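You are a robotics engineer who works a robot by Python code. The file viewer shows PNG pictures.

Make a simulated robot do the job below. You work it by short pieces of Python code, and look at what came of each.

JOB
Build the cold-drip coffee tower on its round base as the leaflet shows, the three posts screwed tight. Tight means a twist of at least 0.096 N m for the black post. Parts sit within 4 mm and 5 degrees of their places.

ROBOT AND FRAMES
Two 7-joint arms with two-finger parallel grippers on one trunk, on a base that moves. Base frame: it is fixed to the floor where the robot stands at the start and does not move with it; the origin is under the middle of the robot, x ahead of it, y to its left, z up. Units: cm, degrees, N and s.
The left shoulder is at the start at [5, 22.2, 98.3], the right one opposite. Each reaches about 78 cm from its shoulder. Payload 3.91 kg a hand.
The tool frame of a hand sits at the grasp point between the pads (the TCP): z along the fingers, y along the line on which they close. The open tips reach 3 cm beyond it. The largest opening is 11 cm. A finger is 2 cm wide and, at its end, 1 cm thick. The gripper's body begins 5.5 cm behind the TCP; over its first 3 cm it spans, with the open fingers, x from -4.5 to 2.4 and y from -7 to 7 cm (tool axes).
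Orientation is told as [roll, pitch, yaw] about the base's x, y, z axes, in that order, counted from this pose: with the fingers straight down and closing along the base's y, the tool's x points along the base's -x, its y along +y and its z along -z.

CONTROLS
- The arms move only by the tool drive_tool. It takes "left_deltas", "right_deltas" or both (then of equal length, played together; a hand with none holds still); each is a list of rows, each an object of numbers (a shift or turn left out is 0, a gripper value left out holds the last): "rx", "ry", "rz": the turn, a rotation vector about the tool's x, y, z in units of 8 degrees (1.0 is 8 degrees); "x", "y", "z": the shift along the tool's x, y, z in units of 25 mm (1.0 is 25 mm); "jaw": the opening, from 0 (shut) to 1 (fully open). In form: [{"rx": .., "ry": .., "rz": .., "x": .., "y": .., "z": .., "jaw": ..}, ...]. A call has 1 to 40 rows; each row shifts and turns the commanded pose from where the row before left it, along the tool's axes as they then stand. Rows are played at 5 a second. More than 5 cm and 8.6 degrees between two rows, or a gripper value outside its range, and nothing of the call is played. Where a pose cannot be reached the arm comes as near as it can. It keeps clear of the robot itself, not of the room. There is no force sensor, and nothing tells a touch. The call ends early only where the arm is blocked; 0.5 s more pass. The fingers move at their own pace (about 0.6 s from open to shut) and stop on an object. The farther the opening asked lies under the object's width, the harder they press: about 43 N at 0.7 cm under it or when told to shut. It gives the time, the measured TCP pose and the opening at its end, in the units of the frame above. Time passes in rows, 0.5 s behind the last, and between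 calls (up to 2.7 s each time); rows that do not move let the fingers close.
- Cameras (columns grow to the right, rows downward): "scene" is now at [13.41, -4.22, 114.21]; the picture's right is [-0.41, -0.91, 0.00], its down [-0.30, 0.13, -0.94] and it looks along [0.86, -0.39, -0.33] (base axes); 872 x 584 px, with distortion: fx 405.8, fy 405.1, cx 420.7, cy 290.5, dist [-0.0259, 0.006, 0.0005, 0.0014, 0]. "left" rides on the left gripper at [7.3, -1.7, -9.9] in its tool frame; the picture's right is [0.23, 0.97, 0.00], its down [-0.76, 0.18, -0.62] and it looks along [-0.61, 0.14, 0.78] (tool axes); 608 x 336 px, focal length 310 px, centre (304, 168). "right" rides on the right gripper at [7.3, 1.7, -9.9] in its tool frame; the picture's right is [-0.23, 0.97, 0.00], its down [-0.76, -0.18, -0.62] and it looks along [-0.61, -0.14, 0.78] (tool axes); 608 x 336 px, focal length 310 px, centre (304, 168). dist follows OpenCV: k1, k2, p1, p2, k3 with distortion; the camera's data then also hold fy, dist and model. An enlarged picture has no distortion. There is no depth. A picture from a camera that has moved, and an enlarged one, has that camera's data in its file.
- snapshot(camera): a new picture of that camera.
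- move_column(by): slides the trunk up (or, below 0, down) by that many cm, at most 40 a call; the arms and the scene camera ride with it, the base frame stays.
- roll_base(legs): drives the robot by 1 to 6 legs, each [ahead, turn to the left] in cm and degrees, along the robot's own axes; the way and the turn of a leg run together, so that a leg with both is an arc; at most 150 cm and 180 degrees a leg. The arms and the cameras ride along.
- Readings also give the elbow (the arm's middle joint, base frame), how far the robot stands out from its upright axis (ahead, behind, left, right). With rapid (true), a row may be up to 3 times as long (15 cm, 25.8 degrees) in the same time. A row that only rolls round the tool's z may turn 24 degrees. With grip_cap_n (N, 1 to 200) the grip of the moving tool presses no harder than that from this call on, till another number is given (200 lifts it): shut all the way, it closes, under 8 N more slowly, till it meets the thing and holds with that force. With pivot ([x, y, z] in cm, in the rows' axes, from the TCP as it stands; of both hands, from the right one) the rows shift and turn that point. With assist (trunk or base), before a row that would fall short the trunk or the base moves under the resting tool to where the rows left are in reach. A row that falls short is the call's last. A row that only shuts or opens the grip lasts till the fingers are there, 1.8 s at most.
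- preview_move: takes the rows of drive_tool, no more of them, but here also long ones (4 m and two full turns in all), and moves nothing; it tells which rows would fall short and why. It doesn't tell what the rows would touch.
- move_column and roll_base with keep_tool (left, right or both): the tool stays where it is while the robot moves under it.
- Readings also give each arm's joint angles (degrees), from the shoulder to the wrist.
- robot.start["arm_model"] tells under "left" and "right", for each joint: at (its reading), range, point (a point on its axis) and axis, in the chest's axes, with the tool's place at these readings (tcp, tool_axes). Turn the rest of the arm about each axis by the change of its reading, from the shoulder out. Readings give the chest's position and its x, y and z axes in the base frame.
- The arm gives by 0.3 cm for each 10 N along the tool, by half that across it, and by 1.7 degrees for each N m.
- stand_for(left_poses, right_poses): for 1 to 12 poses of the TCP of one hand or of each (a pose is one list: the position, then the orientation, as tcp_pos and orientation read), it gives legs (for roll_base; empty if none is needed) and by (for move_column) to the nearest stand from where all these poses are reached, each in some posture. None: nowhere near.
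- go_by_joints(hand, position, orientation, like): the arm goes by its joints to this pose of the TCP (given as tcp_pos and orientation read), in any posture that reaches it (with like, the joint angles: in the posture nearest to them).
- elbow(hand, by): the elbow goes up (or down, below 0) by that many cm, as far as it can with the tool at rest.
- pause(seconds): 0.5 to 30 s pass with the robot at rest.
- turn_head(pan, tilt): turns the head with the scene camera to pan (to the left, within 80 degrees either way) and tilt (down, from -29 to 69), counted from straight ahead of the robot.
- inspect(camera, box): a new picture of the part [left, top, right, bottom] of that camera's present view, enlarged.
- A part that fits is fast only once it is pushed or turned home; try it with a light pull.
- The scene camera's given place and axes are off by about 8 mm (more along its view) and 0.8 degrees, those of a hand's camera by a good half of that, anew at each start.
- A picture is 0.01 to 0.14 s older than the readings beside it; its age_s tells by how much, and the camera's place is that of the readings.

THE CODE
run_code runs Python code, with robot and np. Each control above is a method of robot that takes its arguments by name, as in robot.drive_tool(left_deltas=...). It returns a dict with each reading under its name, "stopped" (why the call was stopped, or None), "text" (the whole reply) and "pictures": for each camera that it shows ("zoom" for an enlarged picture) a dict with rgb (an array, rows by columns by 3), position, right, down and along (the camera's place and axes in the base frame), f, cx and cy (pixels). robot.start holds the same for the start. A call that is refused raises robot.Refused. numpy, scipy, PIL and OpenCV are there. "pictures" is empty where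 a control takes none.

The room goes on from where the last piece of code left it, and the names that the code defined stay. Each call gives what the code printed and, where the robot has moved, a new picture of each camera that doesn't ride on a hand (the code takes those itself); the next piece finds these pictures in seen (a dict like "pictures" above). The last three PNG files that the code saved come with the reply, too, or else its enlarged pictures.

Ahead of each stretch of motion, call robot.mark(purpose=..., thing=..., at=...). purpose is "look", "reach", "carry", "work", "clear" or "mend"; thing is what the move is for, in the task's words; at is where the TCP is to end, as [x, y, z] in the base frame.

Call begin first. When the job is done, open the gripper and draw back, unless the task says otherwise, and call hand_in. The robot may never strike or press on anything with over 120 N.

Request:
begin()

```text
The code runs in /workdir/runs/start0.
time_s: 0.0
left_tcp_pos: [39.53, -7.59, 105.76]
left_orientation: [0.1, 0.1, 0.0]
left_width: 10.97
left_joint angles: [121.5, -5.7, -80.0, 59.4, -64.8, 110.4, -107.4]
left_elbow: [29.99, 17.27, 114.03]
right_tcp_pos: [22.1, -33.8, 107.37]
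right_orientation: [0.0, 0.1, -0.1]
right_width: 10.99
right_joint angles: [28.3, 128.5, 11.4, 115.2, 142.3, -108.1, 27.9]
right_elbow: [-2.22, -45.15, 115.52]
trunk travel left (down, up): [-22.5, 25.7]
robot x, y, heading: [-0.19, -0.22, -0.1]
stands out: [44.1, 29.3, 29.3, 52.6]
chest position: [-0.07, -0.09, 98.23]
chest axes: [[1.0, 0.0, 0.0], [0.0, 1.0, 0.0], [0.0, 0.0, 1.0]]
head pan, tilt: [-24.2, 19.2]
at 0 s; pictures: scene
```

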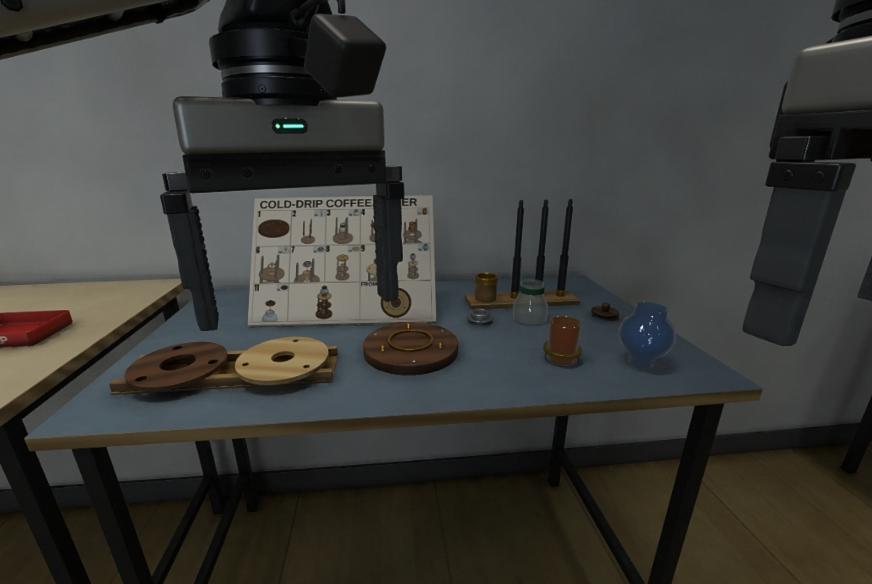

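```python
import numpy as np, json
from PIL import Image
print(robot.start.keys())
print({k:(v if k!='rgb' else v.shape) for k,v in robot.start['pictures']['scene'].items()})
print(robot.start['arm_model'])
def zoom(cam, box, name):
    r = robot.inspect(camera=cam, box=box)
    p = r['pictures']['zoom']
    Image.fromarray(p['rgb']).save(name)
    return p
z1=zoom('scene',[240,185,450,335],'z1.png')
z2=zoom('scene',[440,185,700,385],'z2.png')
z3=zoom('scene',[100,300,470,410],'z3.png')
print({k:(v if k!='rgb' else v.shape) for k,v in z1.items()})
```

```text
dict_keys(['stopped', 'text', 'time_s', 'left_tcp_pos', 'left_orientation', 'left_width', 'left_joint angles', 'left_elbow', 'right_tcp_pos', 'right_orientation', 'right_width', 'right_joint angles', 'right_elbow', 'trunk travel left (down, up)', 'robot x, y, heading', 'stands out', 'chest position', 'chest axes', 'head pan, tilt', 'pictures', 'arm_model'])
{'position': array([ 13.41,  -4.22, 114.21]), 'right': array([-0.4095, -0.9123,  0.    ]), 'down': array([-0.2995,  0.1344, -0.9446]), 'along': array([ 0.8618, -0.3868, -0.3283]), 'f': 405.8, 'cx': 420.7, 'cy': 290.5, 'fy': 405.1, 'dist': array([-0.0259,  0.006 ,  0.0005,  0.0014,  0.    ]), 'model': 'radial', 'age_s': 0.046, 'rgb': (584, 872, 3)}
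{'left': {'at': [121.48, -5.75, -79.96, 59.43, -64.82, 110.36, -107.37], 'range': [[-66.0, 170.0], [-23.0, 147.0], [-147.0, 147.0], [2.0, 144.0], [-164.0, 164.0], [-115.0, 115.0], [-172.0, 172.0]], 'point': [[5.0, 15.78, 0.0], [5.0, 22.22, 0.0], [12.58, 21.33, 4.64], [29.9, 17.29, 15.66], [34.13, 9.87, 19.66], [39.63, -7.65, 26.47], [39.62, -7.65, 20.97]], 'axis': [[0.0, -1.0, 0.0], [-0.5222, 0.0, 0.8528], [-0.8486, 0.1001, -0.5196], [0.4993, -0.1734, -0.8489], [-0.2808, 0.8945, -0.3479], [0.9542, 0.2991, -0.001], [0.0009, 0.0003, 1.0]], 'slides': [False, False, False, False, False, False, False], 'tcp': [39.61, -7.66, 7.47], 'tool_axes': [[-1.0, -0.0006, 0.0009], [-0.0006, 1.0, -0.0003], [-0.0009, -0.0003, -1.0]]}, 'right': {'at': [28.29, 128.54, 11.42, 115.22, 142.33, -108.05, 27.9], 'range': [[-66.0, 170.0], [-23.0, 147.0], [-147.0, 147.0], [2.0, 144.0], [-164.0, 164.0], [-115.0, 115.0], [-172.0, 172.0]], 'point': [[5.0, -15.78, 0.0], [5.0, -22.22, 0.0], [2.36, -29.21, 4.9], [-2.21, -45.25, 17.53], [5.67, -42.46, 21.89], [22.13, -33.75, 27.96], [22.13, -33.75, 22.46]], 'axis': [[0.0, -1.0, 0.0], [-0.8805, 0.0, -0.474], [-0.2953, -0.7821, 0.5487], [-0.5377, 0.6108, 0.5812], [0.8403, 0.4449, 0.3098], [0.468, -0.8837, -0.0001], [-0.0001, 0.0001, -1.0]], 'slides': [False, False, False, False, False, False, False], 'tcp': [22.13, -33.75, 8.96], 'tool_axes': [[-1.0, 0.0, 0.0001], [0.0, 1.0, 0.0001], [-0.0001, 0.0001, -1.0]]}}
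{'position': array([ 13.41,  -4.22, 114.21]), 'right': array([-0.4095, -0.9123,  0.    ]), 'down': array([-0.2995,  0.1344, -0.9446]), 'along': array([ 0.8618, -0.3868, -0.3283]), 'f': 1563.6, 'cx': 730.8, 'cy': 410.7, 'age_s': 0.046, 'rgb': (583, 872, 3)}
at 0 s; pictures: z1.png, z2.png, z3.png
```

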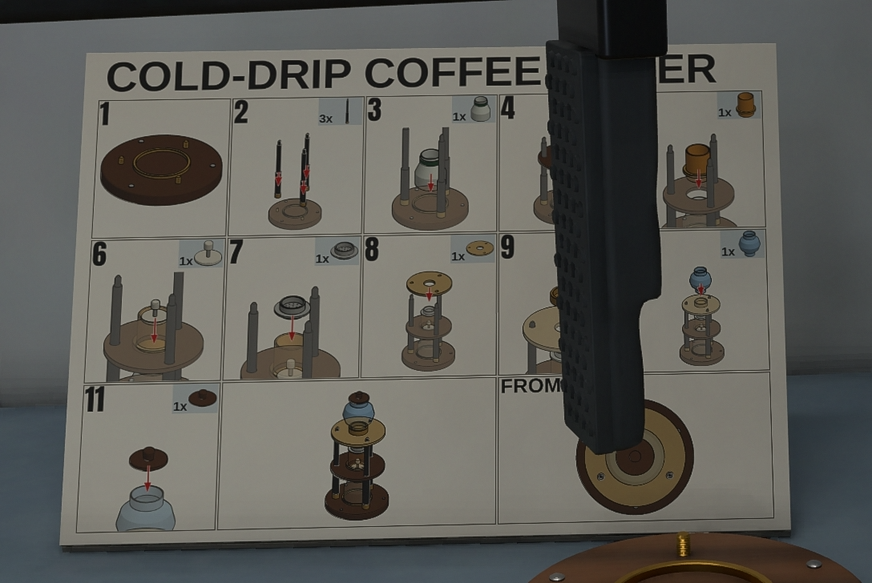

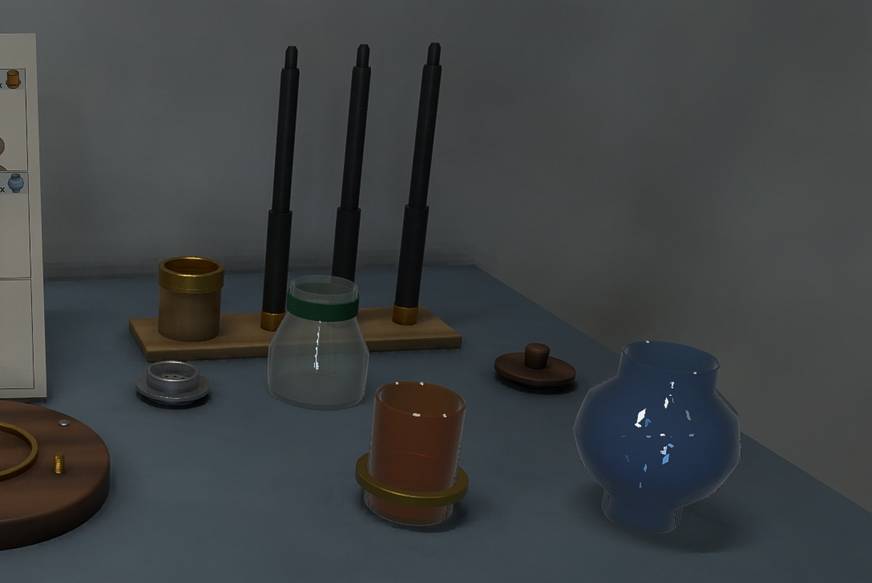

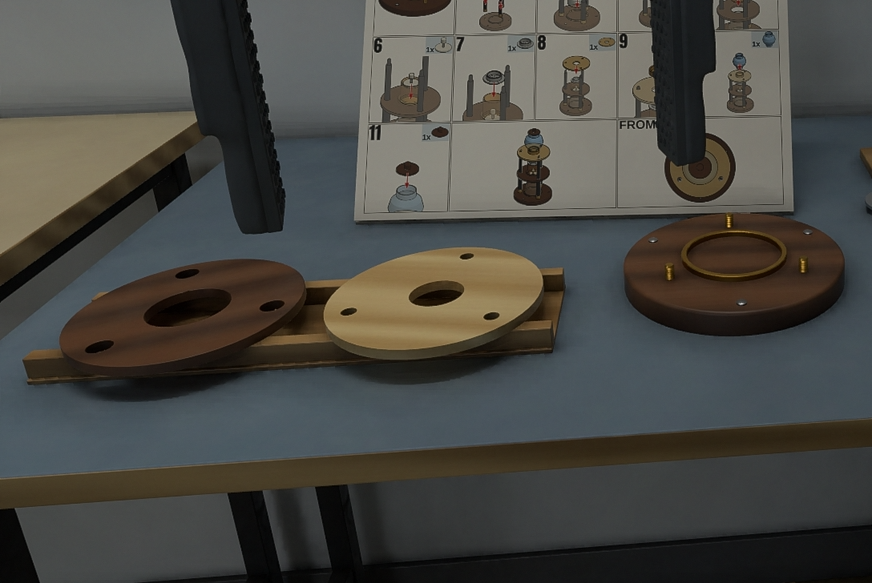

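```python
def snap(cam,name=None):
    r=robot.snapshot(camera=cam)
    p=r['pictures'][cam]
    if name: Image.fromarray(p['rgb']).save(name)
    return p
pl=snap('left','l.png'); pr=snap('right','r.png')
print({k:(v if k!='rgb' else v.shape) for k,v in pl.items()})
print({k:(v if k!='rgb' else v.shape) for k,v in pr.items()})
z=zoom('scene',[250,205,370,285],'z1.png')
```

```text
{'position': array([ 32.3 ,  -9.33, 115.69]), 'right': array([-0.2275,  0.9738,  0.0014]), 'down': array([0.7619, 0.1771, 0.623 ]), 'along': array([ 0.6065,  0.1428, -0.7822]), 'f': 309.9, 'cx': 304.0, 'cy': 168.0, 'age_s': 0.019, 'rgb': (336, 608, 3)}
{'position': array([ 14.58, -31.99, 117.04]), 'right': array([ 2.293e-01,  9.734e-01, -8.000e-04]), 'down': array([ 0.7603, -0.1785,  0.6246]), 'along': array([ 0.6078, -0.1438, -0.7809]), 'f': 309.9, 'cx': 304.0, 'cy': 168.0, 'age_s': 0.029, 'rgb': (336, 608, 3)}
at 0 s; pictures: l.png, r.png, z1.png
```

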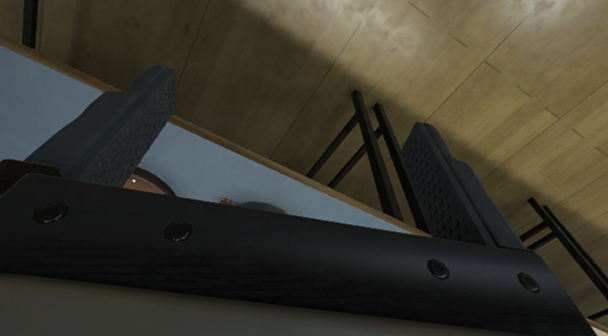

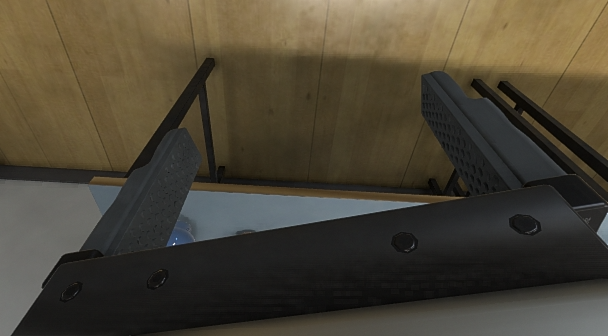

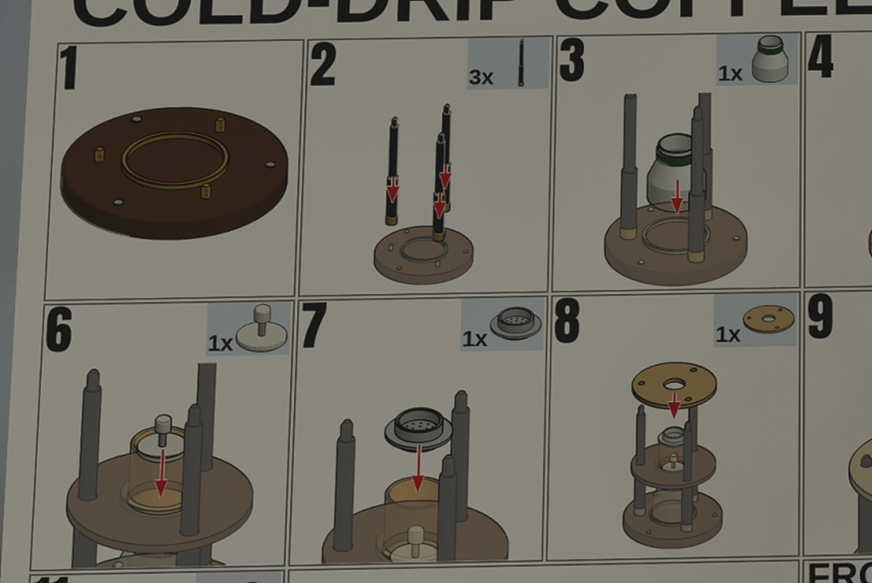

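```python
z=zoom('scene',[355,200,445,270],'z1.png')
z=zoom('scene',[355,255,445,325],'z2.png')
z=zoom('scene',[250,270,360,330],'z3.png')
```

```text
at 0 s; pictures: z1.png, z2.png, z3.png
```

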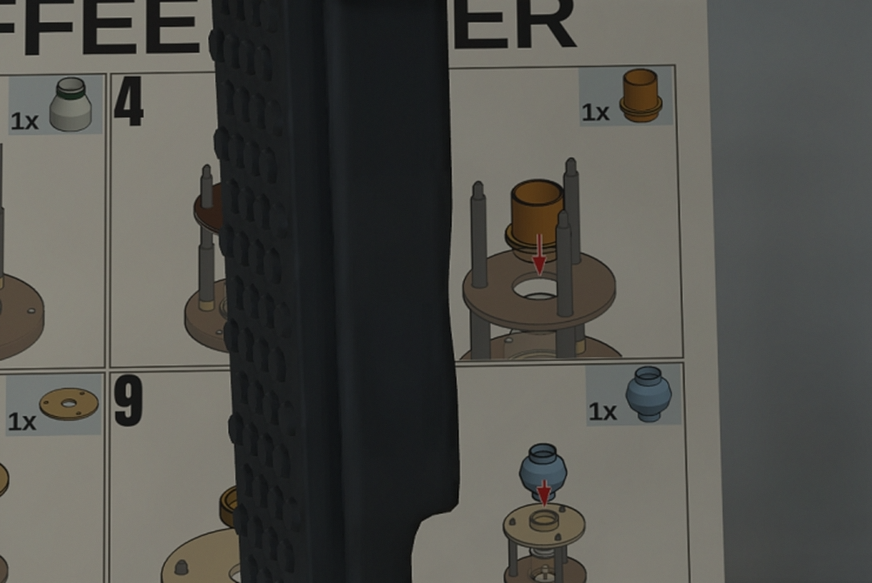

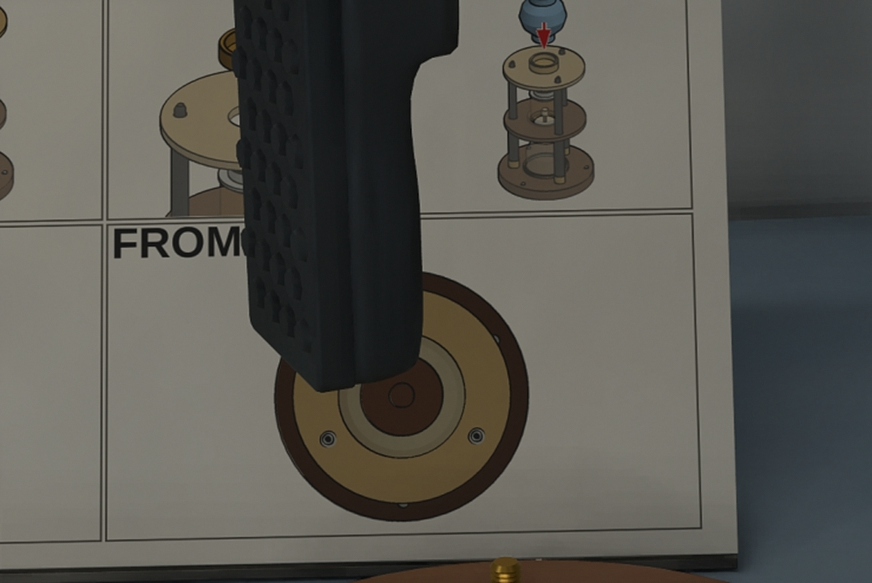

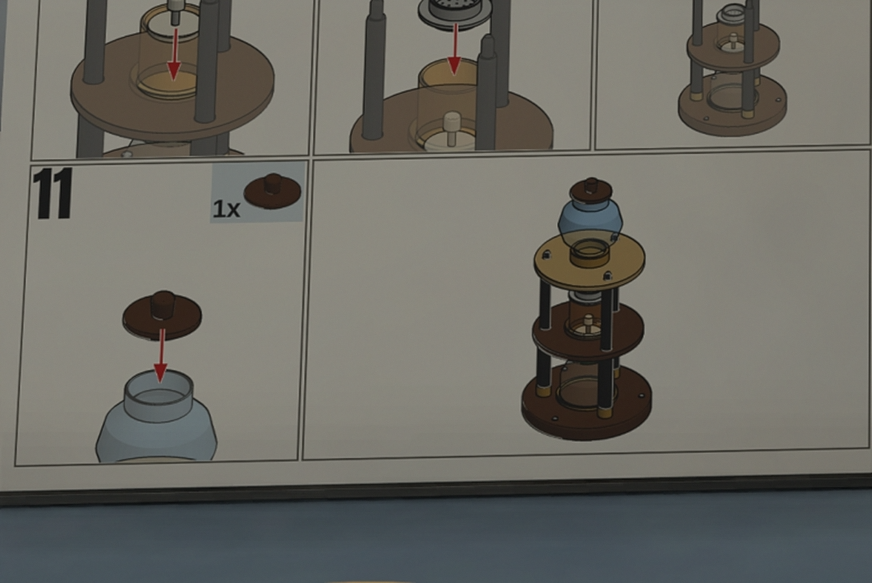

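```python
z=zoom('scene',[455,260,565,335],'z1.png')
z=zoom('scene',[530,290,690,385],'z2.png')
z=zoom('scene',[350,305,470,385],'z3.png')
```

```text
at 0 s; pictures: z1.png, z2.png, z3.png
```

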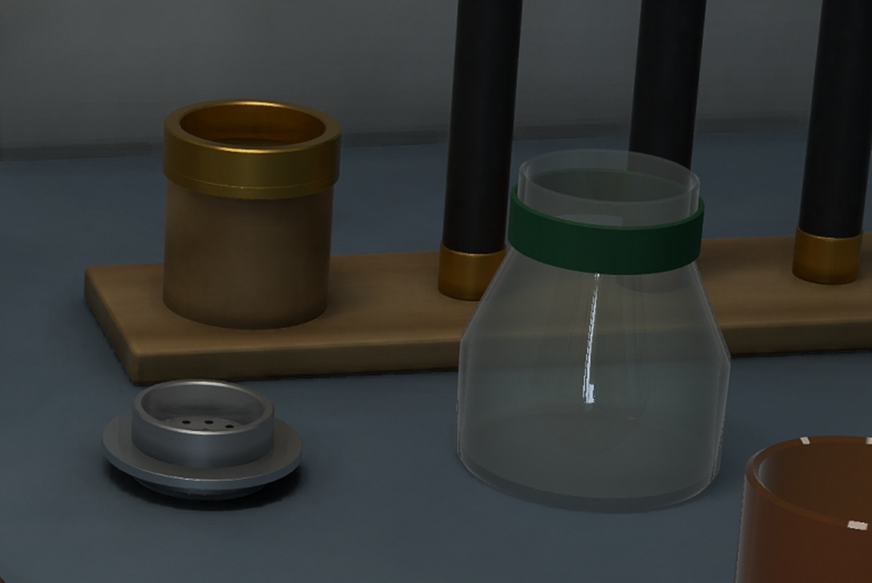

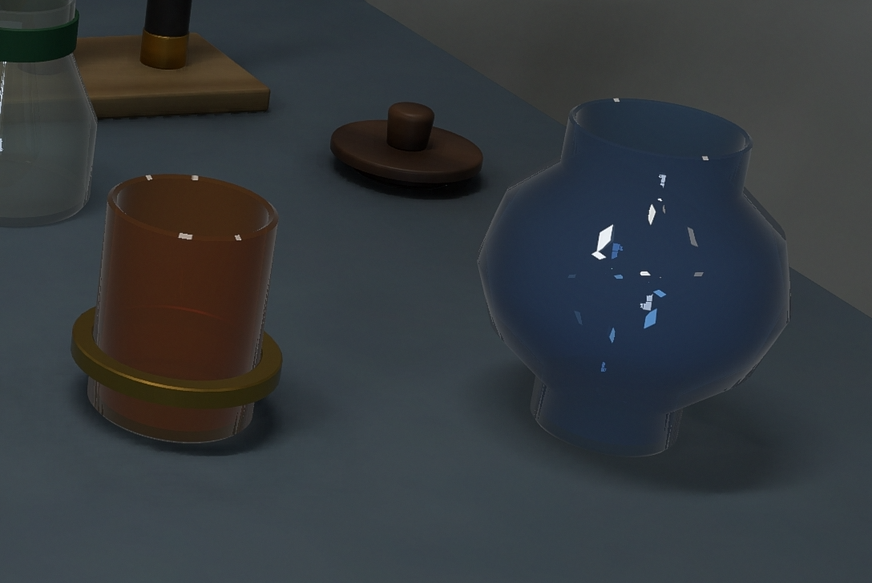

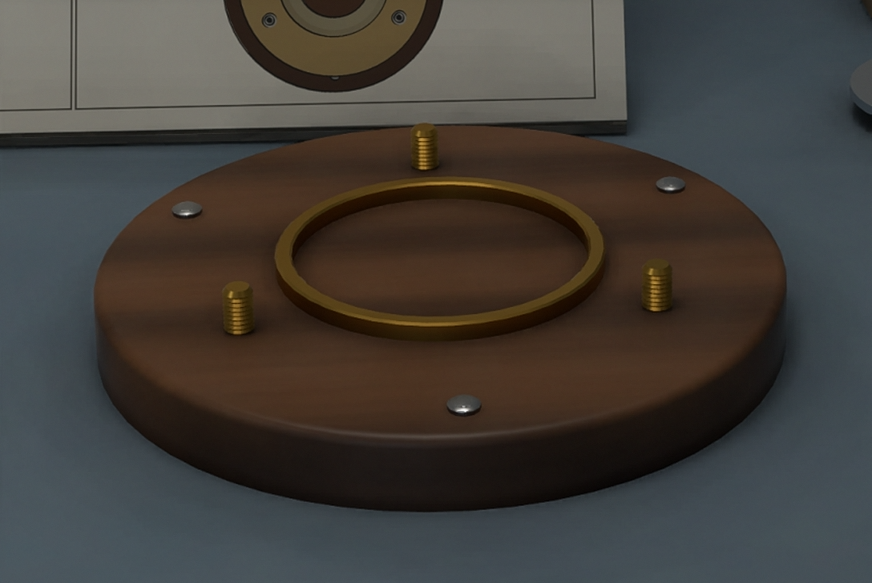

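```python
z=zoom('scene',[0,265,200,400],'z1.png')
z=zoom('scene',[100,320,240,410],'z2.png')
z=zoom('scene',[220,320,360,410],'z3.png')
```

```text
at 0 s; pictures: z1.png, z2.png, z3.png
```

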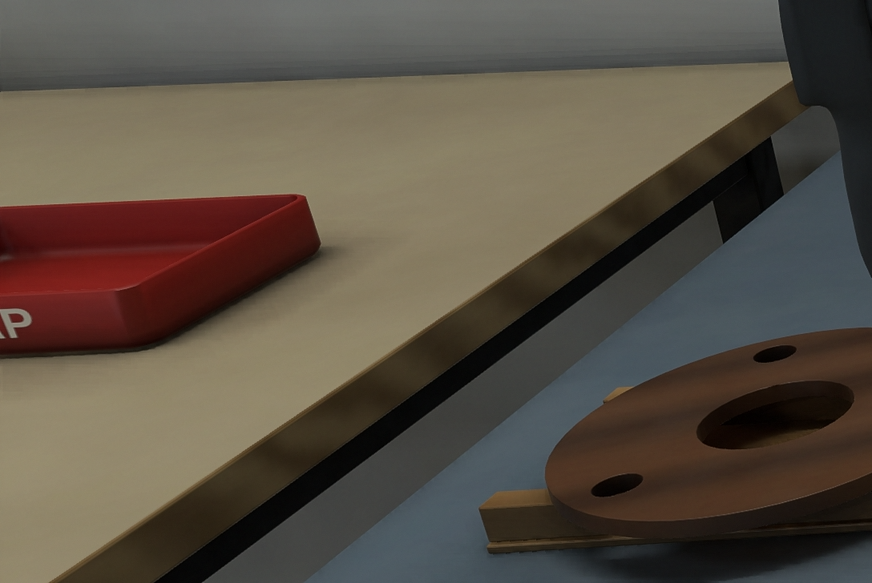

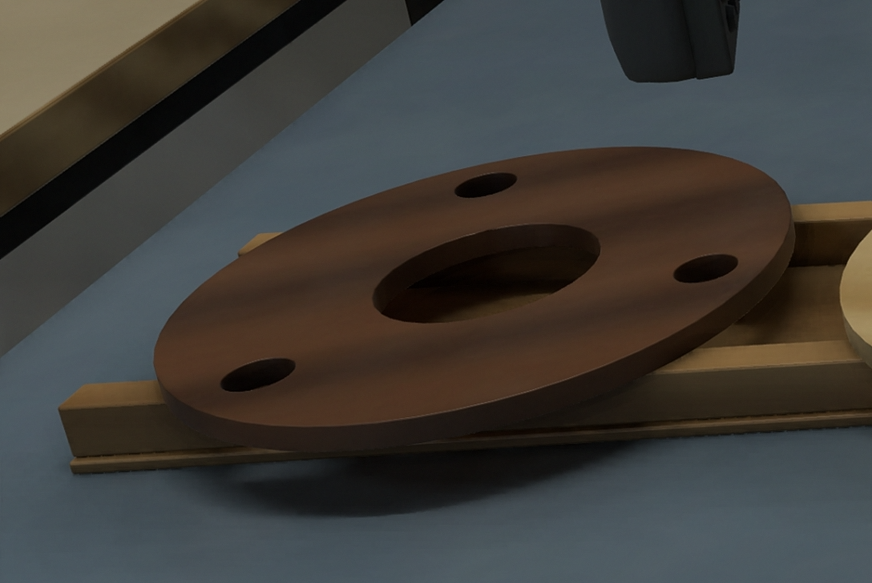

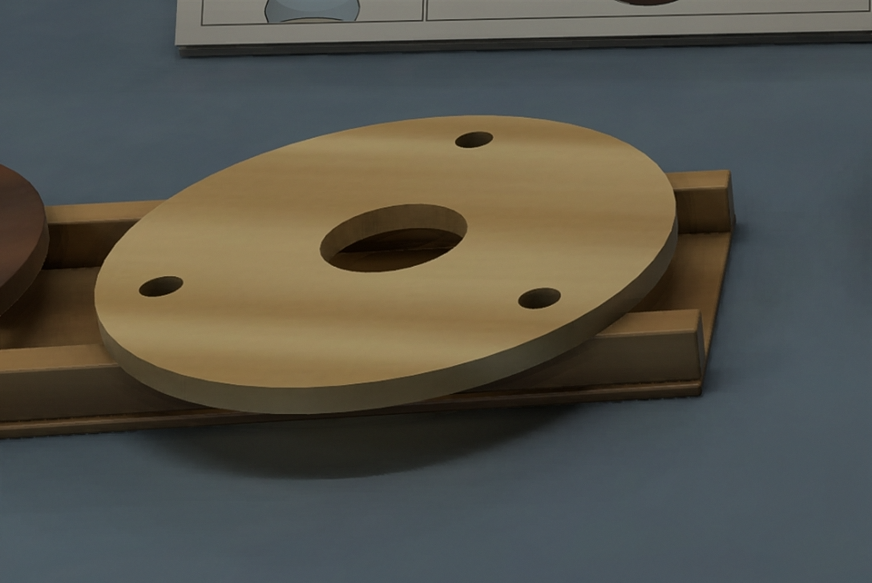

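```python
import cv2
from scipy.spatial.transform import Rotation as Rot
from scipy.optimize import least_squares
def ray(p,u,v):
    fy=p.get('fy',p['f'])
    if p.get('dist') is not None:
        K=np.array([[p['f'],0,p['cx']],[0,fy,p['cy']],[0,0,1]])
        x,y=cv2.undistortPoints(np.array([[[u,v]]],float),K,np.array(p['dist']))[0,0]
    else:
        x=(u-p['cx'])/p['f']; y=(v-p['cy'])/fy
    d=np.array(p['along'])+x*np.array(p['right'])+y*np.array(p['down'])
    return np.array(p['position'],float), d/np.linalg.norm(d)
def onz(p,u,v,z):
    o,d=ray(p,u,v); return o+d*(z-o[2])/d[2]
def proj(p,X):
    X=np.atleast_2d(np.array(X,float))-np.array(p['position'])
    x=X@np.array(p['right']); y=X@np.array(p['down']); w=X@np.array(p['along'])
    x=x/w;y=y/w
    if p.get('dist') is not None:
        k1,k2,p1,p2,k3=p['dist']; r2=x*x+y*y
        s=1+k1*r2+k2*r2**2+k3*r2**3
        x,y=x*s+2*p1*x*y+p2*(r2+2*x*x), y*s+p1*(r2+2*y*y)+2*p2*x*y
    return np.stack([p['cx']+p['f']*x,p['cy']+p.get('fy',p['f'])*y],-1)
def tri(obs):
    A=np.zeros((3,3));b=np.zeros(3)
    rs=[ray(*o) for o in obs]
    for o,d in rs:
        M=np.eye(3)-np.outer(d,d);A+=M;b+=M@o
    X=np.linalg.solve(A,b)
    return X,[float(np.linalg.norm(np.cross(X-o,d))) for o,d in rs]
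s0=robot.start['pictures']['scene']
print(tri([(s0,762,390),(pr,89,183)]))
for z in (70,74,76,78,80):
    print(z,[onz(*a,z).round(1) for a in [(s0,25,437),(s0,762,390),(pr,89,183),(pr,440,201),(pl,0,47),(pl,400,232)]])
z=zoom('right',[60,150,300,260],'z1.png')
z=zoom('left',[0,20,300,230],'z2.png')
```

```text
(array([ 39.82824507, -73.94581224,  79.22914887]), [0.6607642571585594, 0.6607642571585616])
70 [array([89.1, 33.4, 70. ]), array([ 47.8, -93. ,  70. ]), array([ 45. , -83.9,  70. ]), array([ 66.5, -14.6,  70. ]), array([ 56. , -48.6,  70. ]), array([80.8, 24.3, 70. ])]
74 [array([82.3, 30. , 74. ]), array([ 44.7, -84.9,  74. ]), array([ 42.4, -79.5,  74. ]), array([ 62.1, -16.1,  74. ]), array([ 53.9, -45.1,  74. ]), array([76.6, 21.4, 74. ])]
76 [array([78.9, 28.3, 76. ]), array([ 43.2, -80.9,  76. ]), array([ 41.1, -77.3,  76. ]), array([ 59.9, -16.8,  76. ]), array([ 52.9, -43.4,  76. ]), array([74.4, 19.9, 76. ])]
78 [array([75.4, 26.6, 78. ]), array([ 41.6, -76.9,  78. ]), array([ 39.8, -75.1,  78. ]), array([ 57.7, -17.5,  78. ]), array([ 51.8, -41.7,  78. ]), array([72.3, 18.4, 78. ])]
80 [array([72. , 24.9, 80. ]), array([ 40. , -72.9,  80. ]), array([ 38.6, -72.9,  80. ]), array([ 55.5, -18.3,  80. ]), array([ 50.8, -40. ,  80. ]), array([70.2, 17. , 80. ])]
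at 0 s; pictures: z1.png, z2.png
```

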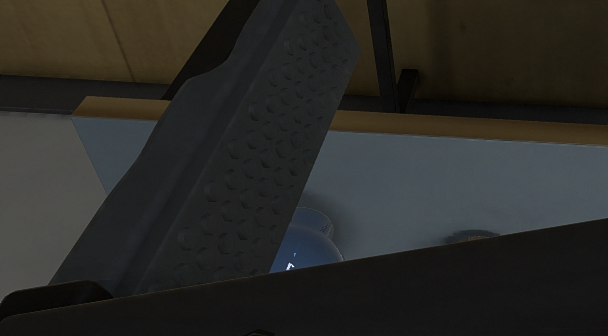

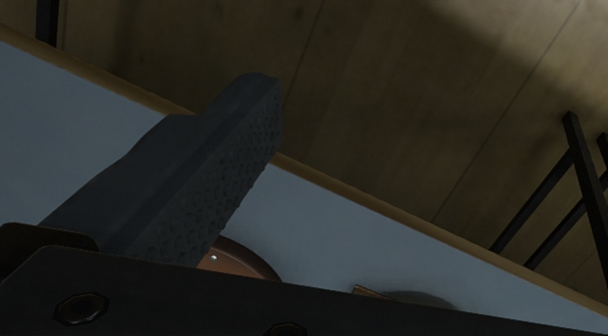

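```python
T=79.5
pts={'base_top':(411,343,T+2.5),'dark':(177,362,T+3.5),'light':(283,357,T+3.5),'cup':(561,361,T),'globe':(645,365,T),'jar':(530,318,T),'lid':(605,314,T),'shower':(480,319,T),'ringstand':(486,300,T+1.2),
'p1':(515,295,T+1.2),'p2':(538,294,T+1.2),'p3':(562,294,T+1.2),'leafL':(248,325,T),'leafR':(436,322,T),'FL':(25,437,T),'FR':(762,390,T),'BR':(581,272,T),'side corner':(181,280,T),'side front':(0,412,T)}
P={k:onz(s0,*v) for k,v in pts.items()}
a=np.radians(-18); R2=np.array([[np.cos(a),np.sin(a)],[-np.sin(a),np.cos(a)]])
for k,v in P.items(): print(k,v.round(1),(R2@v[:2]).round(1))
print(robot.start['text'])
```

```text
base_top [ 72.9 -29.1  82. ] [78.3 -5.1]
dark [79.8  7.8 83. ] [73.5 32.1]
light [74.8 -7.7 83. ] [73.5 15.8]
cup [ 60.4 -52.   79.5] [ 73.5 -30.8]
globe [ 53.4 -64.2  79.5] [ 70.6 -44.6]
jar [ 78.1 -59.4  79.5] [ 92.6 -32.3]
lid [ 73.  -76.2  79.5] [ 93.  -49.9]
shower [ 82.1 -49.1  79.5] [ 93.2 -21.4]
ringstand [ 88.8 -54.9  80.7] [101.5 -24.8]
p1 [ 88.9 -63.3  80.7] [104.1 -32.7]
p2 [ 87.2 -68.9  80.7] [104.2 -38.6]
p3 [ 84.8 -74.3  80.7] [103.6 -44.5]
leafL [99.2 -2.9 79.5] [95.3 27.9]
leafR [ 84.5 -39.7  79.5] [ 92.7 -11.6]
FL [72.9 25.3 79.5] [61.5 46.6]
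FR [ 40.4 -73.9  79.5] [ 61.3 -57.8]
BR [100.3 -96.1  79.5] [125.1 -60.4]
side corner [140.9  13.5  79.5] [129.8  56.3]
side front [81.1 30.9 79.5] [67.6 54.5]
time_s: 0.0
left_tcp_pos: [39.53, -7.59, 105.76]
left_orientation: [0.1, 0.1, 0.0]
left_width: 10.97
left_joint angles: [121.5, -5.7, -80.0, 59.4, -64.8, 110.4, -107.4]
left_elbow: [29.99, 17.27, 114.03]
right_tcp_pos: [22.1, -33.8, 107.37]
right_orientation: [0.0, 0.1, -0.1]
right_width: 10.99
right_joint angles: [28.3, 128.5, 11.4, 115.2, 142.3, -108.1, 27.9]
right_elbow: [-2.22, -45.15, 115.52]
trunk travel left (down, up): [-22.5, 25.7]
robot x, y, heading: [-0.19, -0.22, -0.1]
stands out: [44.1, 29.3, 29.3, 52.6]
chest position: [-0.07, -0.09, 98.23]
chest axes: [[1.0, 0.0, 0.0], [0.0, 1.0, 0.0], [0.0, 0.0, 1.0]]
head pan, tilt: [-24.2, 19.2]
at 0 s; pictures: none, as the robot has not moved
```

```python
Z0={}
Z0['base']=zoom('scene',[350,305,470,385],'a.png')
Z0['dark']=zoom('scene',[100,320,240,410],'a.png')
Z0['light']=zoom('scene',[220,320,360,410],'a.png')
Z0['posts']=zoom('scene',[440,185,700,385],'a.png')
Z0['jar']=zoom('scene',[455,260,565,335],'a.png')
Z0['cup']=zoom('scene',[530,290,690,385],'a.png')
import os; os.remove('a.png')
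def uv(X): return np.r_[R2@np.array(X[:2]),X[2:]]
def circ3(Ps):
    Ps=np.array(Ps); c=Ps.mean(0); d=Ps-c
    return c.round(2),np.linalg.norm(d[:,:2],axis=1).round(2),np.degrees(np.arctan2(d[:,1],d[:,0])).round(1)
print('studs',circ3([uv(onz(Z0['base'],*q,T+2.4)) for q in [(425,166),(239,329),(657,306)]]))
print('dark',circ3([uv(onz(Z0['dark'],*q,T+3.2)) for q in [(486,185),(258,375),(705,268)]]))
print('light',circ3([uv(onz(Z0['light'],*q,T+3.2)) for q in [(474,140),(161,286),(539,298)]]))
def height(p,u,v,xy):
    o,d=ray(p,u,v); t=((np.array(xy[:2])-o[:2])@d[:2])/(d[:2]@d[:2]); return (o+t*d)[2]
b=onz(Z0['posts'],405,320,T+1.2); print(b,[height(Z0['posts'],*q,b) for q in [(406,308),(416,207),(432,66),(435,43)]])
for nm,key,z,qs in [('dark front','dark',T+3.2,[(330,424),(155,360),(795,220)]),('rail','dark',T+2.4,[(60,408),(80,385),(860,342),(860,362),(860,203),(860,220)]),('light front','light',T+3.2,[(300,387),(400,380),(96,300),(676,210)])]:
    print(nm,[uv(onz(Z0[key],*q,z)).round(1) for q in qs])

AM=robot.start['arm_model']
R0=np.diag([-1.,1,-1])
def ori2R(o): return Rot.from_euler('xyz',o,degrees=True).as_matrix()@R0
def R2ori(R): return Rot.from_matrix(R@R0.T).as_euler('xyz',degrees=True)
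def fk(hand,q,full=False):
    m=AM[hand]; R=np.eye(3); t=np.zeros(3); pts=[]; axs=[]
    for i in range(7):
        a=np.array(m['axis'][i]); a=a/np.linalg.norm(a); p=np.array(m['point'][i])
        pts.append(R@p+t); axs.append(R@a)
        Ri=Rot.from_rotvec(a*np.radians(q[i]-m['at'][i])).as_matrix()
        t=R@(p-Ri@p)+t; R=R@Ri
    P=R@np.array(m['tcp'])+t; Rt=R@np.array(m['tool_axes']).T
    return (P,Rt,np.array(pts),np.array(axs)) if full else (P,Rt)
def ik(hand,P,Rt,q0,w=0.002,margin=3):
    rg=np.array(AM[hand]['range']); lo=rg[:,0]+margin; hi=rg[:,1]-margin
    q0=np.clip(q0,lo+1e-3,hi-1e-3)
    def f(q):
        p,R=fk(hand,q)
        return np.r_[p-P,20*Rot.from_matrix(R@Rt.T).as_rotvec(),w*(q-q0)]
    s=least_squares(f,q0,bounds=(lo,hi),max_nfev=60)
    return s.x,np.linalg.norm(s.fun[:6])
print(fk('left',AM['left']['at']))
```

```text
studs (array([79.27, -5.11, 81.9 ]), array([5.78, 5.8 , 5.69]), array([  -0.7,  120.5, -119.9]))
dark (array([74.09, 32.27, 82.7 ]), array([5.62, 5.69, 5.54]), array([ 24.3, 145.7, -94.4]))
light (array([74.29, 16.04, 82.7 ]), array([5.72, 5.67, 5.61]), array([ -10.4,  110.6, -130.4]))
[ 84.56529535 -73.64377229  80.7       ] [np.float64(81.7731162411933), np.float64(90.53180663257923), np.float64(101.96159737322816), np.float64(103.74336822088569)]
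dark front [array([66.9, 32.6, 82.7]), array([70.4, 38.3, 82.7]), array([76.2, 25.3, 82.7])]
rail [array([69.7, 40.3, 81.9]), array([70.8, 40.5, 81.9]), array([70.8, 22.1, 81.9]), array([69.8, 21.8, 81.9]), array([78.6, 24.5, 81.9]), array([77.5, 24.2, 81.9])]
light front [array([67. , 16.7, 82.7]), array([67.1, 14.4, 82.7]), array([71.7, 22.7, 82.7]), array([75. ,  8.9, 82.7])]
(array([39.61, -7.66,  7.47]), array([[-1.e+00, -6.e-04, -9.e-04],
       [-6.e-04,  1.e+00, -3.e-04],
       [ 9.e-04, -3.e-04, -1.e+00]]))
at 0 s; pictures: 022_zoom.png, 023_zoom.png, 024_zoom.png
```

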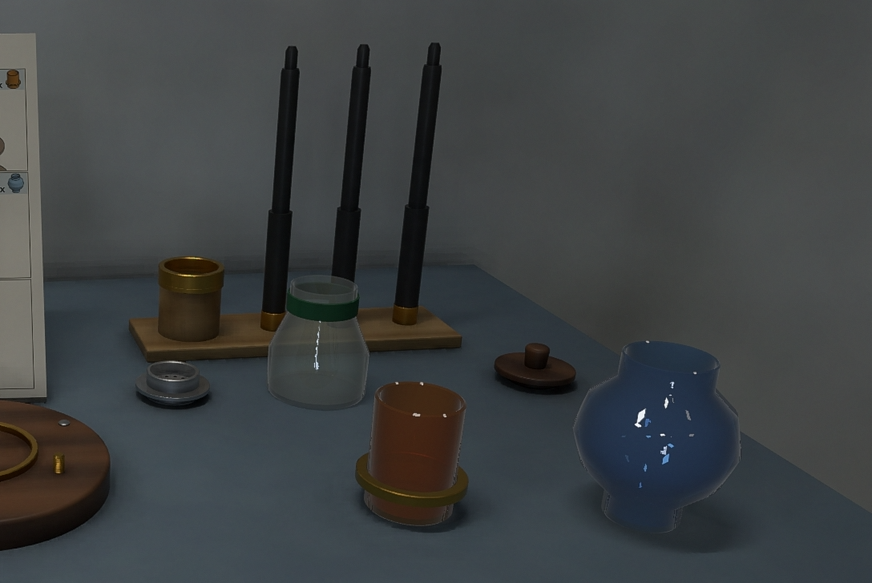

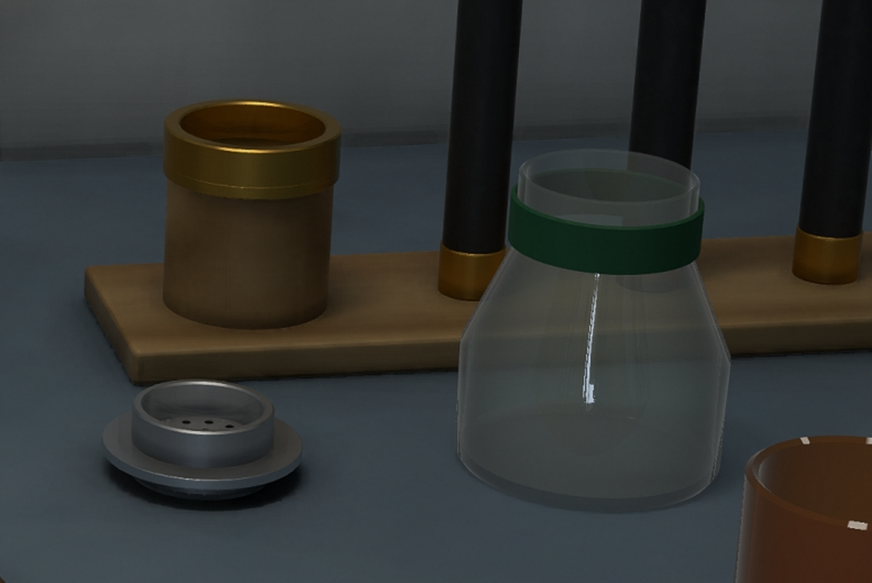

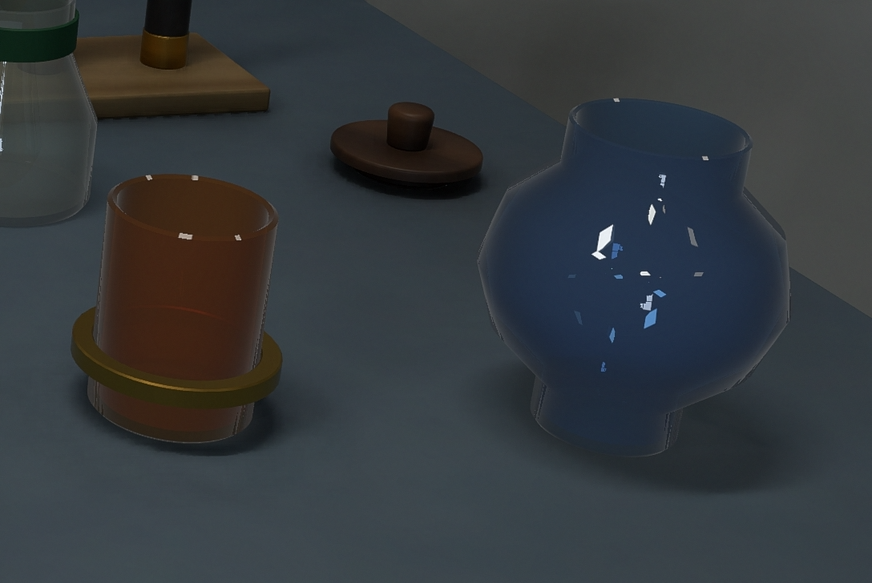

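```python
def Rz(a): return Rot.from_euler('z',a,degrees=True).as_matrix()
def Ry(a): return Rot.from_euler('y',a,degrees=True).as_matrix()
def Rx(a): return Rot.from_euler('x',a,degrees=True).as_matrix()
def hR(yaw,tilt=0,roll=0):
    # tilt: fingers lifted from straight down toward direction yaw; roll about tool z
    return Rz(yaw)@Ry(-tilt)@R0@Rz(roll)
rng=np.random.default_rng(0)
def iks(hand,P,R,n=8):
    rg=np.array(AM[hand]['range']); out=[]
    for i in range(n):
        q0=np.array(AM[hand]['at']) if i==0 else rng.uniform(rg[:,0]*.7,rg[:,1]*.7)
        q,e=ik(hand,P,R,q0)
        if e<0.1: out.append(q)
    return out
for ru,cz in [(44,113),(44,118),(42,116)]:
    C=np.array([ru,-12,cz])
    print('---',ru,cz)
    for nm,P_,R_ in [('p3',(104,-44.5,100.5),hR(0)),('p3up',(104,-44.5,105),hR(0)),('p1',(104,-32.7,100.5),hR(0)),('studB',(85,-5,102),hR(0)),('studL',(76.4,0,102),hR(0))]:
        q,e=ik('right',np.array(P_)-C,R_,np.array(AM['right']['at']))
        print(nm,q.round(0),round(e,2),(fk('right',q,True)[2][3]+C).round(0))
C=np.array([30,-12,108])
for roll in (90,-90):
  for nm,P_,R_ in [('dark',(66.3,32.3,82.3),hR(0,90,roll)),('light',(66.3,16,82.3),hR(0,90,roll)),('tower hi',(71.5,-5,107),hR(-20,90,roll)),('tower lo',(71.5,-5,92),hR(-20,90,roll))]:
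    print(roll,nm,R_[:,0].round(1))
    for q in iks('left',np.array(P_)-C,R_,6): print('    ',q.round(0),(fk('left',q,True)[2][3]+C).round(0))
```

```text
--- 44 113
p3 [-63. 144.  49.  60. 121. -75.  14.] 2.96 [ 72. -50. 123.]
p3up [-63. 144.  57.  56. 116. -84.  14.] 2.78 [ 72. -50. 123.]
p1 [-63. 144.  58.  77. 114. -70.  33.] 5.9 [ 72. -50. 123.]
studB [-63. 144.  75. 118. 108. -57.  78.] 13.62 [ 72. -50. 124.]
studL [-63. 144.  79. 128. 108. -53.  89.] 16.18 [ 72. -50. 124.]
--- 44 118
p3 [-63. 144.  40.  66. 124. -65.  14.] 3.68 [ 72. -51. 128.]
p3up [-63. 144.  48.  61. 121. -74.  14.] 3.0 [ 72. -51. 128.]
p1 [-63. 144.  50.  80. 115. -60.  33.] 6.65 [ 72. -50. 128.]
studB [-63. 144.  68. 120. 105. -51.  79.] 14.32 [ 72. -50. 129.]
studL [-63. 144.  72. 130. 103. -47.  90.] 16.92 [ 72. -50. 129.]
--- 42 116
p3 [-63. 144.  43.  63. 123. -67.  14.] 4.76 [ 70. -51. 126.]
p3up [-63. 144.  51.  59. 120. -75.  13.] 4.28 [ 70. -50. 126.]
p1 [-63. 144.  53.  78. 115. -62.  31.] 7.59 [ 70. -50. 126.]
studB [-63. 144.  70. 117. 106. -53.  76.] 14.45 [ 70. -50. 127.]
studL [-63. 144.  74. 127. 105. -49.  87.] 16.75 [ 70. -50. 127.]
90 dark [-0.  1. -0.]
     [  49.  -12.  113.  112. -134.  112.   -9.] [57.  6. 88.]
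     [   7.  -14.   72.  112.   76.  -74. -169.] [39.  5. 79.]
     [-27.   9.  40. 112. -75.  32.  11.] [23. 16. 81.]
     [-16.  -1.  50. 112. -88.  47.  14.] [28. 11. 79.]
90 light [-0.  1. -0.]
     [-33. -10.  19. 128. -97.  21.  10.] [20.  6. 82.]
     [-39.  23.   1. 128. -83. -14.  12.] [19. 22. 86.]
     [ 24.  74. -89. 128. -69. -75.  33.] [39. 38. 99.]
     [-38.  10.   8. 128.  -1.  -1. -76.] [18. 16. 84.]
     [ -38.    8.    9.  128.   60.   -2. -138.] [18. 15. 84.]
90 tower hi [ 0.3  0.9 -0. ]
90 tower lo [ 0.3  0.9 -0. ]
     [ -19.  -12.  -16.  135.   14.  -33. -119.] [27.  3. 80.]
     [-11.   7. -25. 135. -12. -32. -78.] [31. 13. 79.]
     [  76.   41. -118.  135.  -37.  -82.   17.] [ 58.  29. 101.]
     [ -8.  13. -29. 135. -19. -34. -67.] [32. 16. 79.]
-90 dark [-0. -1. -0.]
     [  77.   94. -139.  112.  -83.  -63. -112.] [ 34.  40. 107.]
     [ -15.   -2.   51.  112.  -89.   49. -166.] [28. 11. 79.]
     [ -3. -10.  63. 112.  82. -64.  13.] [34.  7. 78.]
     [ 22. -17.  87. 112.  66. -89.   6.] [46.  3. 81.]
-90 light [-0. -1. -0.]
     [158. 115. 144. 128. 105.  58.  26.] [32. 37. 95.]
     [-38.   9.   8. 128.  31.  -1.  71.] [18. 15. 84.]
     [-38.  10.   8. 128.  -4.  -1. 107.] [18. 16. 84.]
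     [-38.  10.   8. 128.  10.  -1.  93.] [18. 16. 84.]
     [ -38.   10.    8.  128. -161.    1.  -96.] [18. 16. 84.]
-90 tower hi [-0.3 -0.9 -0. ]
-90 tower lo [-0.3 -0.9 -0. ]
     [ -21.  -20.  -13.  135. -157.   36. -133.] [27. -0. 81.]
     [ 32.  44. -72. 135. 139.  61. -10.] [47. 30. 89.]
     [  67.   44. -108.  135.  -39.  -78. -169.] [56. 30. 99.]
     [-21. -20. -13. 135.  23. -35.  47.] [27. -0. 81.]
at 0 s; pictures: none, as the robot has not moved
```

```python
def marg(hand,q):
    rg=np.array(AM[hand]['range']); return np.minimum(q-rg[:,0],rg[:,1]-q)
C=np.array([44,-12,116])
for nm,P_,R_ in [('p3',(104,-44.5,100.5),hR(0)),('p1up',(104,-32.7,105),hR(0)),('studB',(85,-5,102),hR(0)),('studL',(76.4,0,102),hR(0)),('ring',(101.5,-25,86),hR(0)),('lid top',(79.3,-5,116),hR(0))]:
    print(nm)
    for q in iks('right',np.array(P_)-C,R_,10): print('    ',q.round(0),(fk('right',q,True)[2][3]+C).round(0),marg('right',q).min().round(0))
def t2b(u,v): return R2.T@np.array([u,v])
posesR=[list(t2b(104,-44.5))+[104,0,0,-18],list(t2b(104,-32.7))+[104,0,0,-18],list(t2b(76.4,0))+[101,0,0,-18],list(t2b(85,-5))+[101,0,0,-18]]
r=robot.stand_for(right_poses=[[float(x) for x in p] for p in posesR]); print(r['text'])
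```

```text
p3
     [ 93. -10.  90.  42.  88.  93. 148.] [ 79. -31. 118.] 13.0
     [  94.   31.  -92.   42.  -87.   93. -169.] [ 75. -48. 118.] 3.0
     [ 89.  31. -78.  42.  81. -97.  11.] [ 76. -48. 116.] 18.0
     [ 91. -10.  83.  42.  95.  96. 148.] [ 79. -31. 117.] 13.0
     [ 91.  31. -83.  42.  85. -96.  11.] [ 75. -48. 117.] 19.0
     [  84.   29.  -62.   42.   68. -102.    9.] [ 76. -47. 114.] 13.0
     [ 90. -10.  81.  42. -84. -96. -32.] [ 79. -31. 117.] 13.0
p1up
     [  91.   19.  -70.   45.   76. -105.   24.] [ 78. -42. 117.] 10.0
     [  86.  -20.   54.   45.  -62. -110.  -19.] [ 78. -26. 115.] 3.0
     [ 111.   17. -125.   45.  -56.   85. -159.] [ 76. -41. 125.] 13.0
     [  84.   16.  -49.   45.   56. -112.   21.] [ 78. -41. 114.] 3.0
     [  84.   16.  -49.   45.   56. -112.   21.] [ 78. -41. 114.] 3.0
     [ 99.  21. -92.  45.  95. -97.  25.] [ 77. -43. 120.] 18.0
     [ 86. -20.  54.  45. 118. 110. 161.] [ 78. -26. 115.] 3.0
     [  84.   16.  -49.   45.   56. -112.   21.] [ 78. -41. 114.] 3.0
studB
     [ 99.   2. -91.  83.  99. -91.  81.] [ 78. -33. 120.] 24.0
     [100.   2. -93.  83. -80.  89. -99.] [ 78. -33. 121.] 25.0
     [  78.   -2.  -66.   83.   74. -112.   79.] [ 78. -31. 111.] 3.0
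     [  78.   -2.  -66.   83.   74. -112.   79.] [ 78. -31. 111.] 3.0
     [  78.   -2.  -66.   83.   74. -112.   79.] [ 78. -31. 111.] 3.0
     [  78.   -2.  -66.   83.   74. -112.   79.] [ 78. -31. 111.] 3.0
studL
     [  78.  -11.  -70.   90.   77. -112.   96.] [ 77. -27. 111.] 3.0
     [  78.  -11.  -70.   90.   77. -112.   96.] [ 77. -27. 111.] 3.0
     [  78.  -11.  -70.   90.   77. -112.   96.] [ 77. -27. 111.] 3.0
     [  78.  -11.  -70.   90.   77. -112.   96.] [ 77. -27. 111.] 3.0
     [101.  -7. -91.  90. 101. -88.  97.] [ 78. -29. 122.] 16.0
ring
     [  54.   -1.  -20.   52.   16. -104.   17.] [ 74. -33. 100.] 11.0
     [ 62.  10. -51.  52.  48. -96.  30.] [ 76. -38. 103.] 19.0
     [  52.  -13.    6.   52.  -13. -104.    4.] [ 73. -27. 100.] 10.0
     [  58.    6.  -37.   52.   34. -100.   25.] [ 75. -36. 101.] 15.0
     [  53.   -4.  -14.   52.    9. -104.   14.] [ 74. -32. 100.] 11.0
     [ 60.   8. -44.  52.  41. -98.  27.] [ 75. -37. 102.] 17.0
     [  54.  -20.   20.   52.  -29. -102.   -3.] [ 73. -25. 101.] 3.0
lid top
     [ 104.   -2.  -68.   84.  103. -112.   91.] [ 78. -32. 124.] 3.0
     [ 104.   -2.  -68.   84.  103. -112.   91.] [ 78. -32. 124.] 3.0
     [ 104.   -2.  -68.   84.  103. -112.   91.] [ 78. -32. 124.] 3.0
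     [124.   2. -92.  84. 124. -93.  82.] [ 74. -33. 132.] 22.0
     [ 104.   -2.  -68.   84.  103. -112.   91.] [ 78. -32. 124.] 3.0
     [117.   2. -84.  84. 116. -99.  86.] [ 76. -33. 130.] 16.0
legs: [[0.0, -31.0], [43.73, 0.0], [0.0, 61.0]]
by: 10.0
at 0 s; pictures: scene
```

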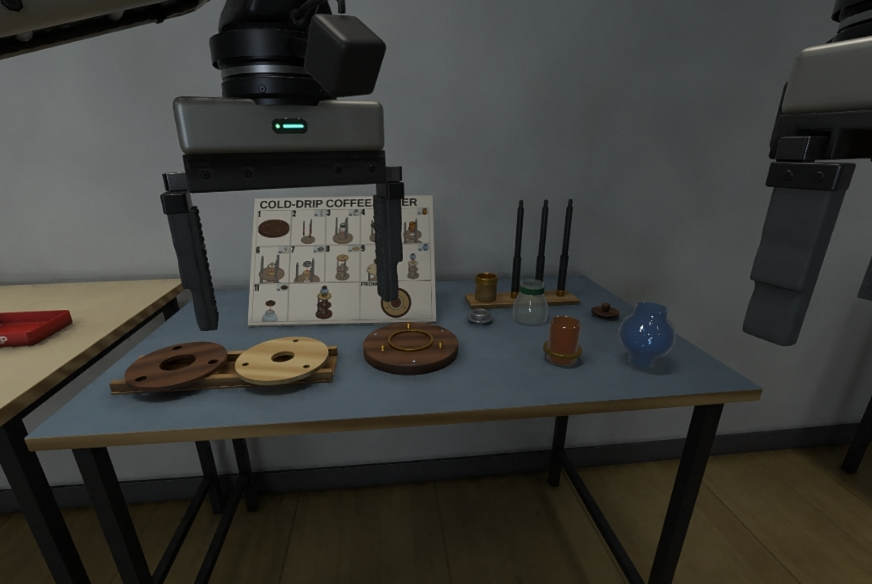

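```python
robot.mark(purpose='reach',thing='the posts',at=[22.1,-33.8,124.4])
r=robot.move_column(by=17)
print(r['text'])
s1=snap('scene')
z=zoom('scene',[430,260,720,480],'z1.png'); Z1={'right':z}
z=zoom('scene',[240,260,450,400],'z2.png'); Z1['leaf']=z
```

```text
time_s: 2.6
left_tcp_pos: [39.67, -7.58, 122.63]
left_orientation: [0.1, 0.1, 0.1]
left_width: 10.97
left_joint angles: [121.4, -5.7, -79.9, 59.5, -64.9, 110.4, -107.3]
left_elbow: [30.05, 17.13, 130.86]
right_tcp_pos: [22.07, -33.75, 124.2]
right_orientation: [0.0, 0.1, -0.1]
right_width: 10.99
right_joint angles: [28.4, 128.5, 11.4, 115.3, 142.3, -108.0, 27.9]
right_elbow: [-2.41, -45.19, 132.93]
trunk travel left (down, up): [-39.5, 8.7]
robot x, y, heading: [-0.19, -0.22, -0.1]
stands out: [44.1, 29.3, 29.3, 52.7]
chest position: [0.04, 0.06, 115.26]
chest axes: [[1.0, 0.0, 0.0], [0.0, 1.0, 0.0], [0.0, 0.0, 1.0]]
head pan, tilt: [-24.2, 19.2]
at 3 s; pictures: scene, z1.png, z2.png
```

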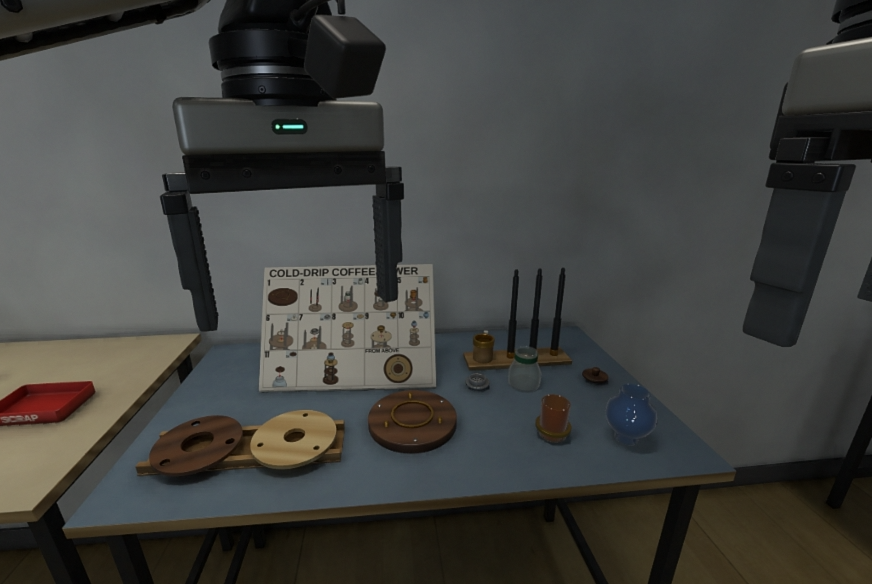

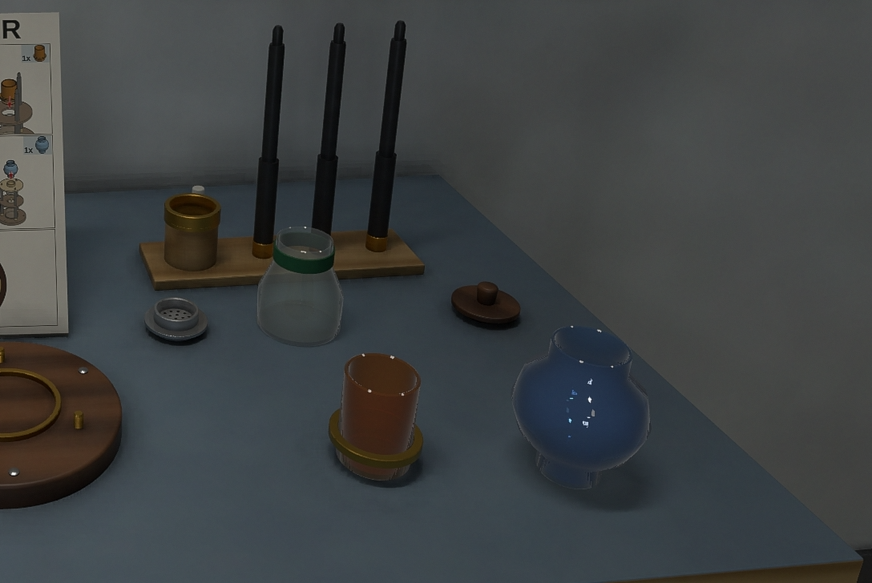

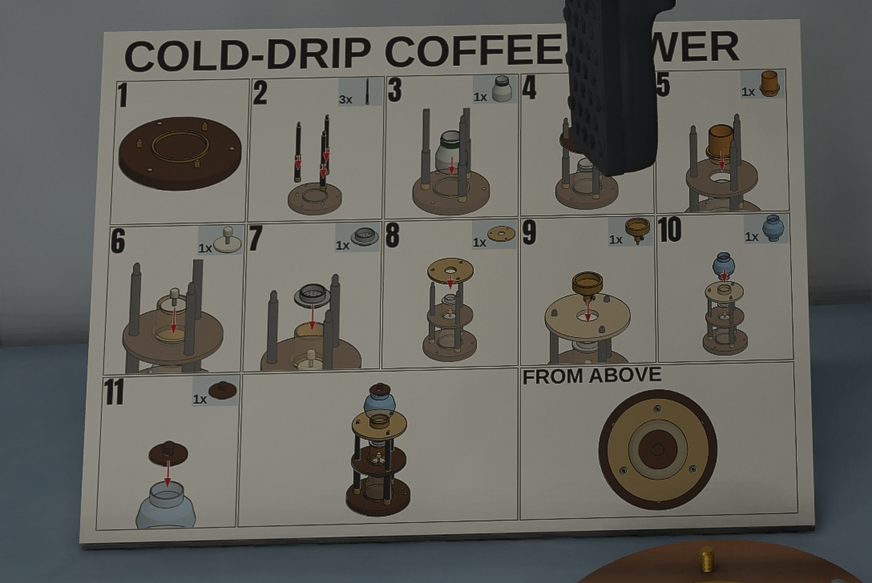

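```python
Z1['filt']=zoom('scene',[440,310,585,407],'z1.png')
Z1['st9']=zoom('scene',[345,300,445,395],'z2.png')
Z1['base']=zoom('scene',[340,375,485,472],'z3.png')
```

```text
at 3 s; pictures: z1.png, z2.png, z3.png
```

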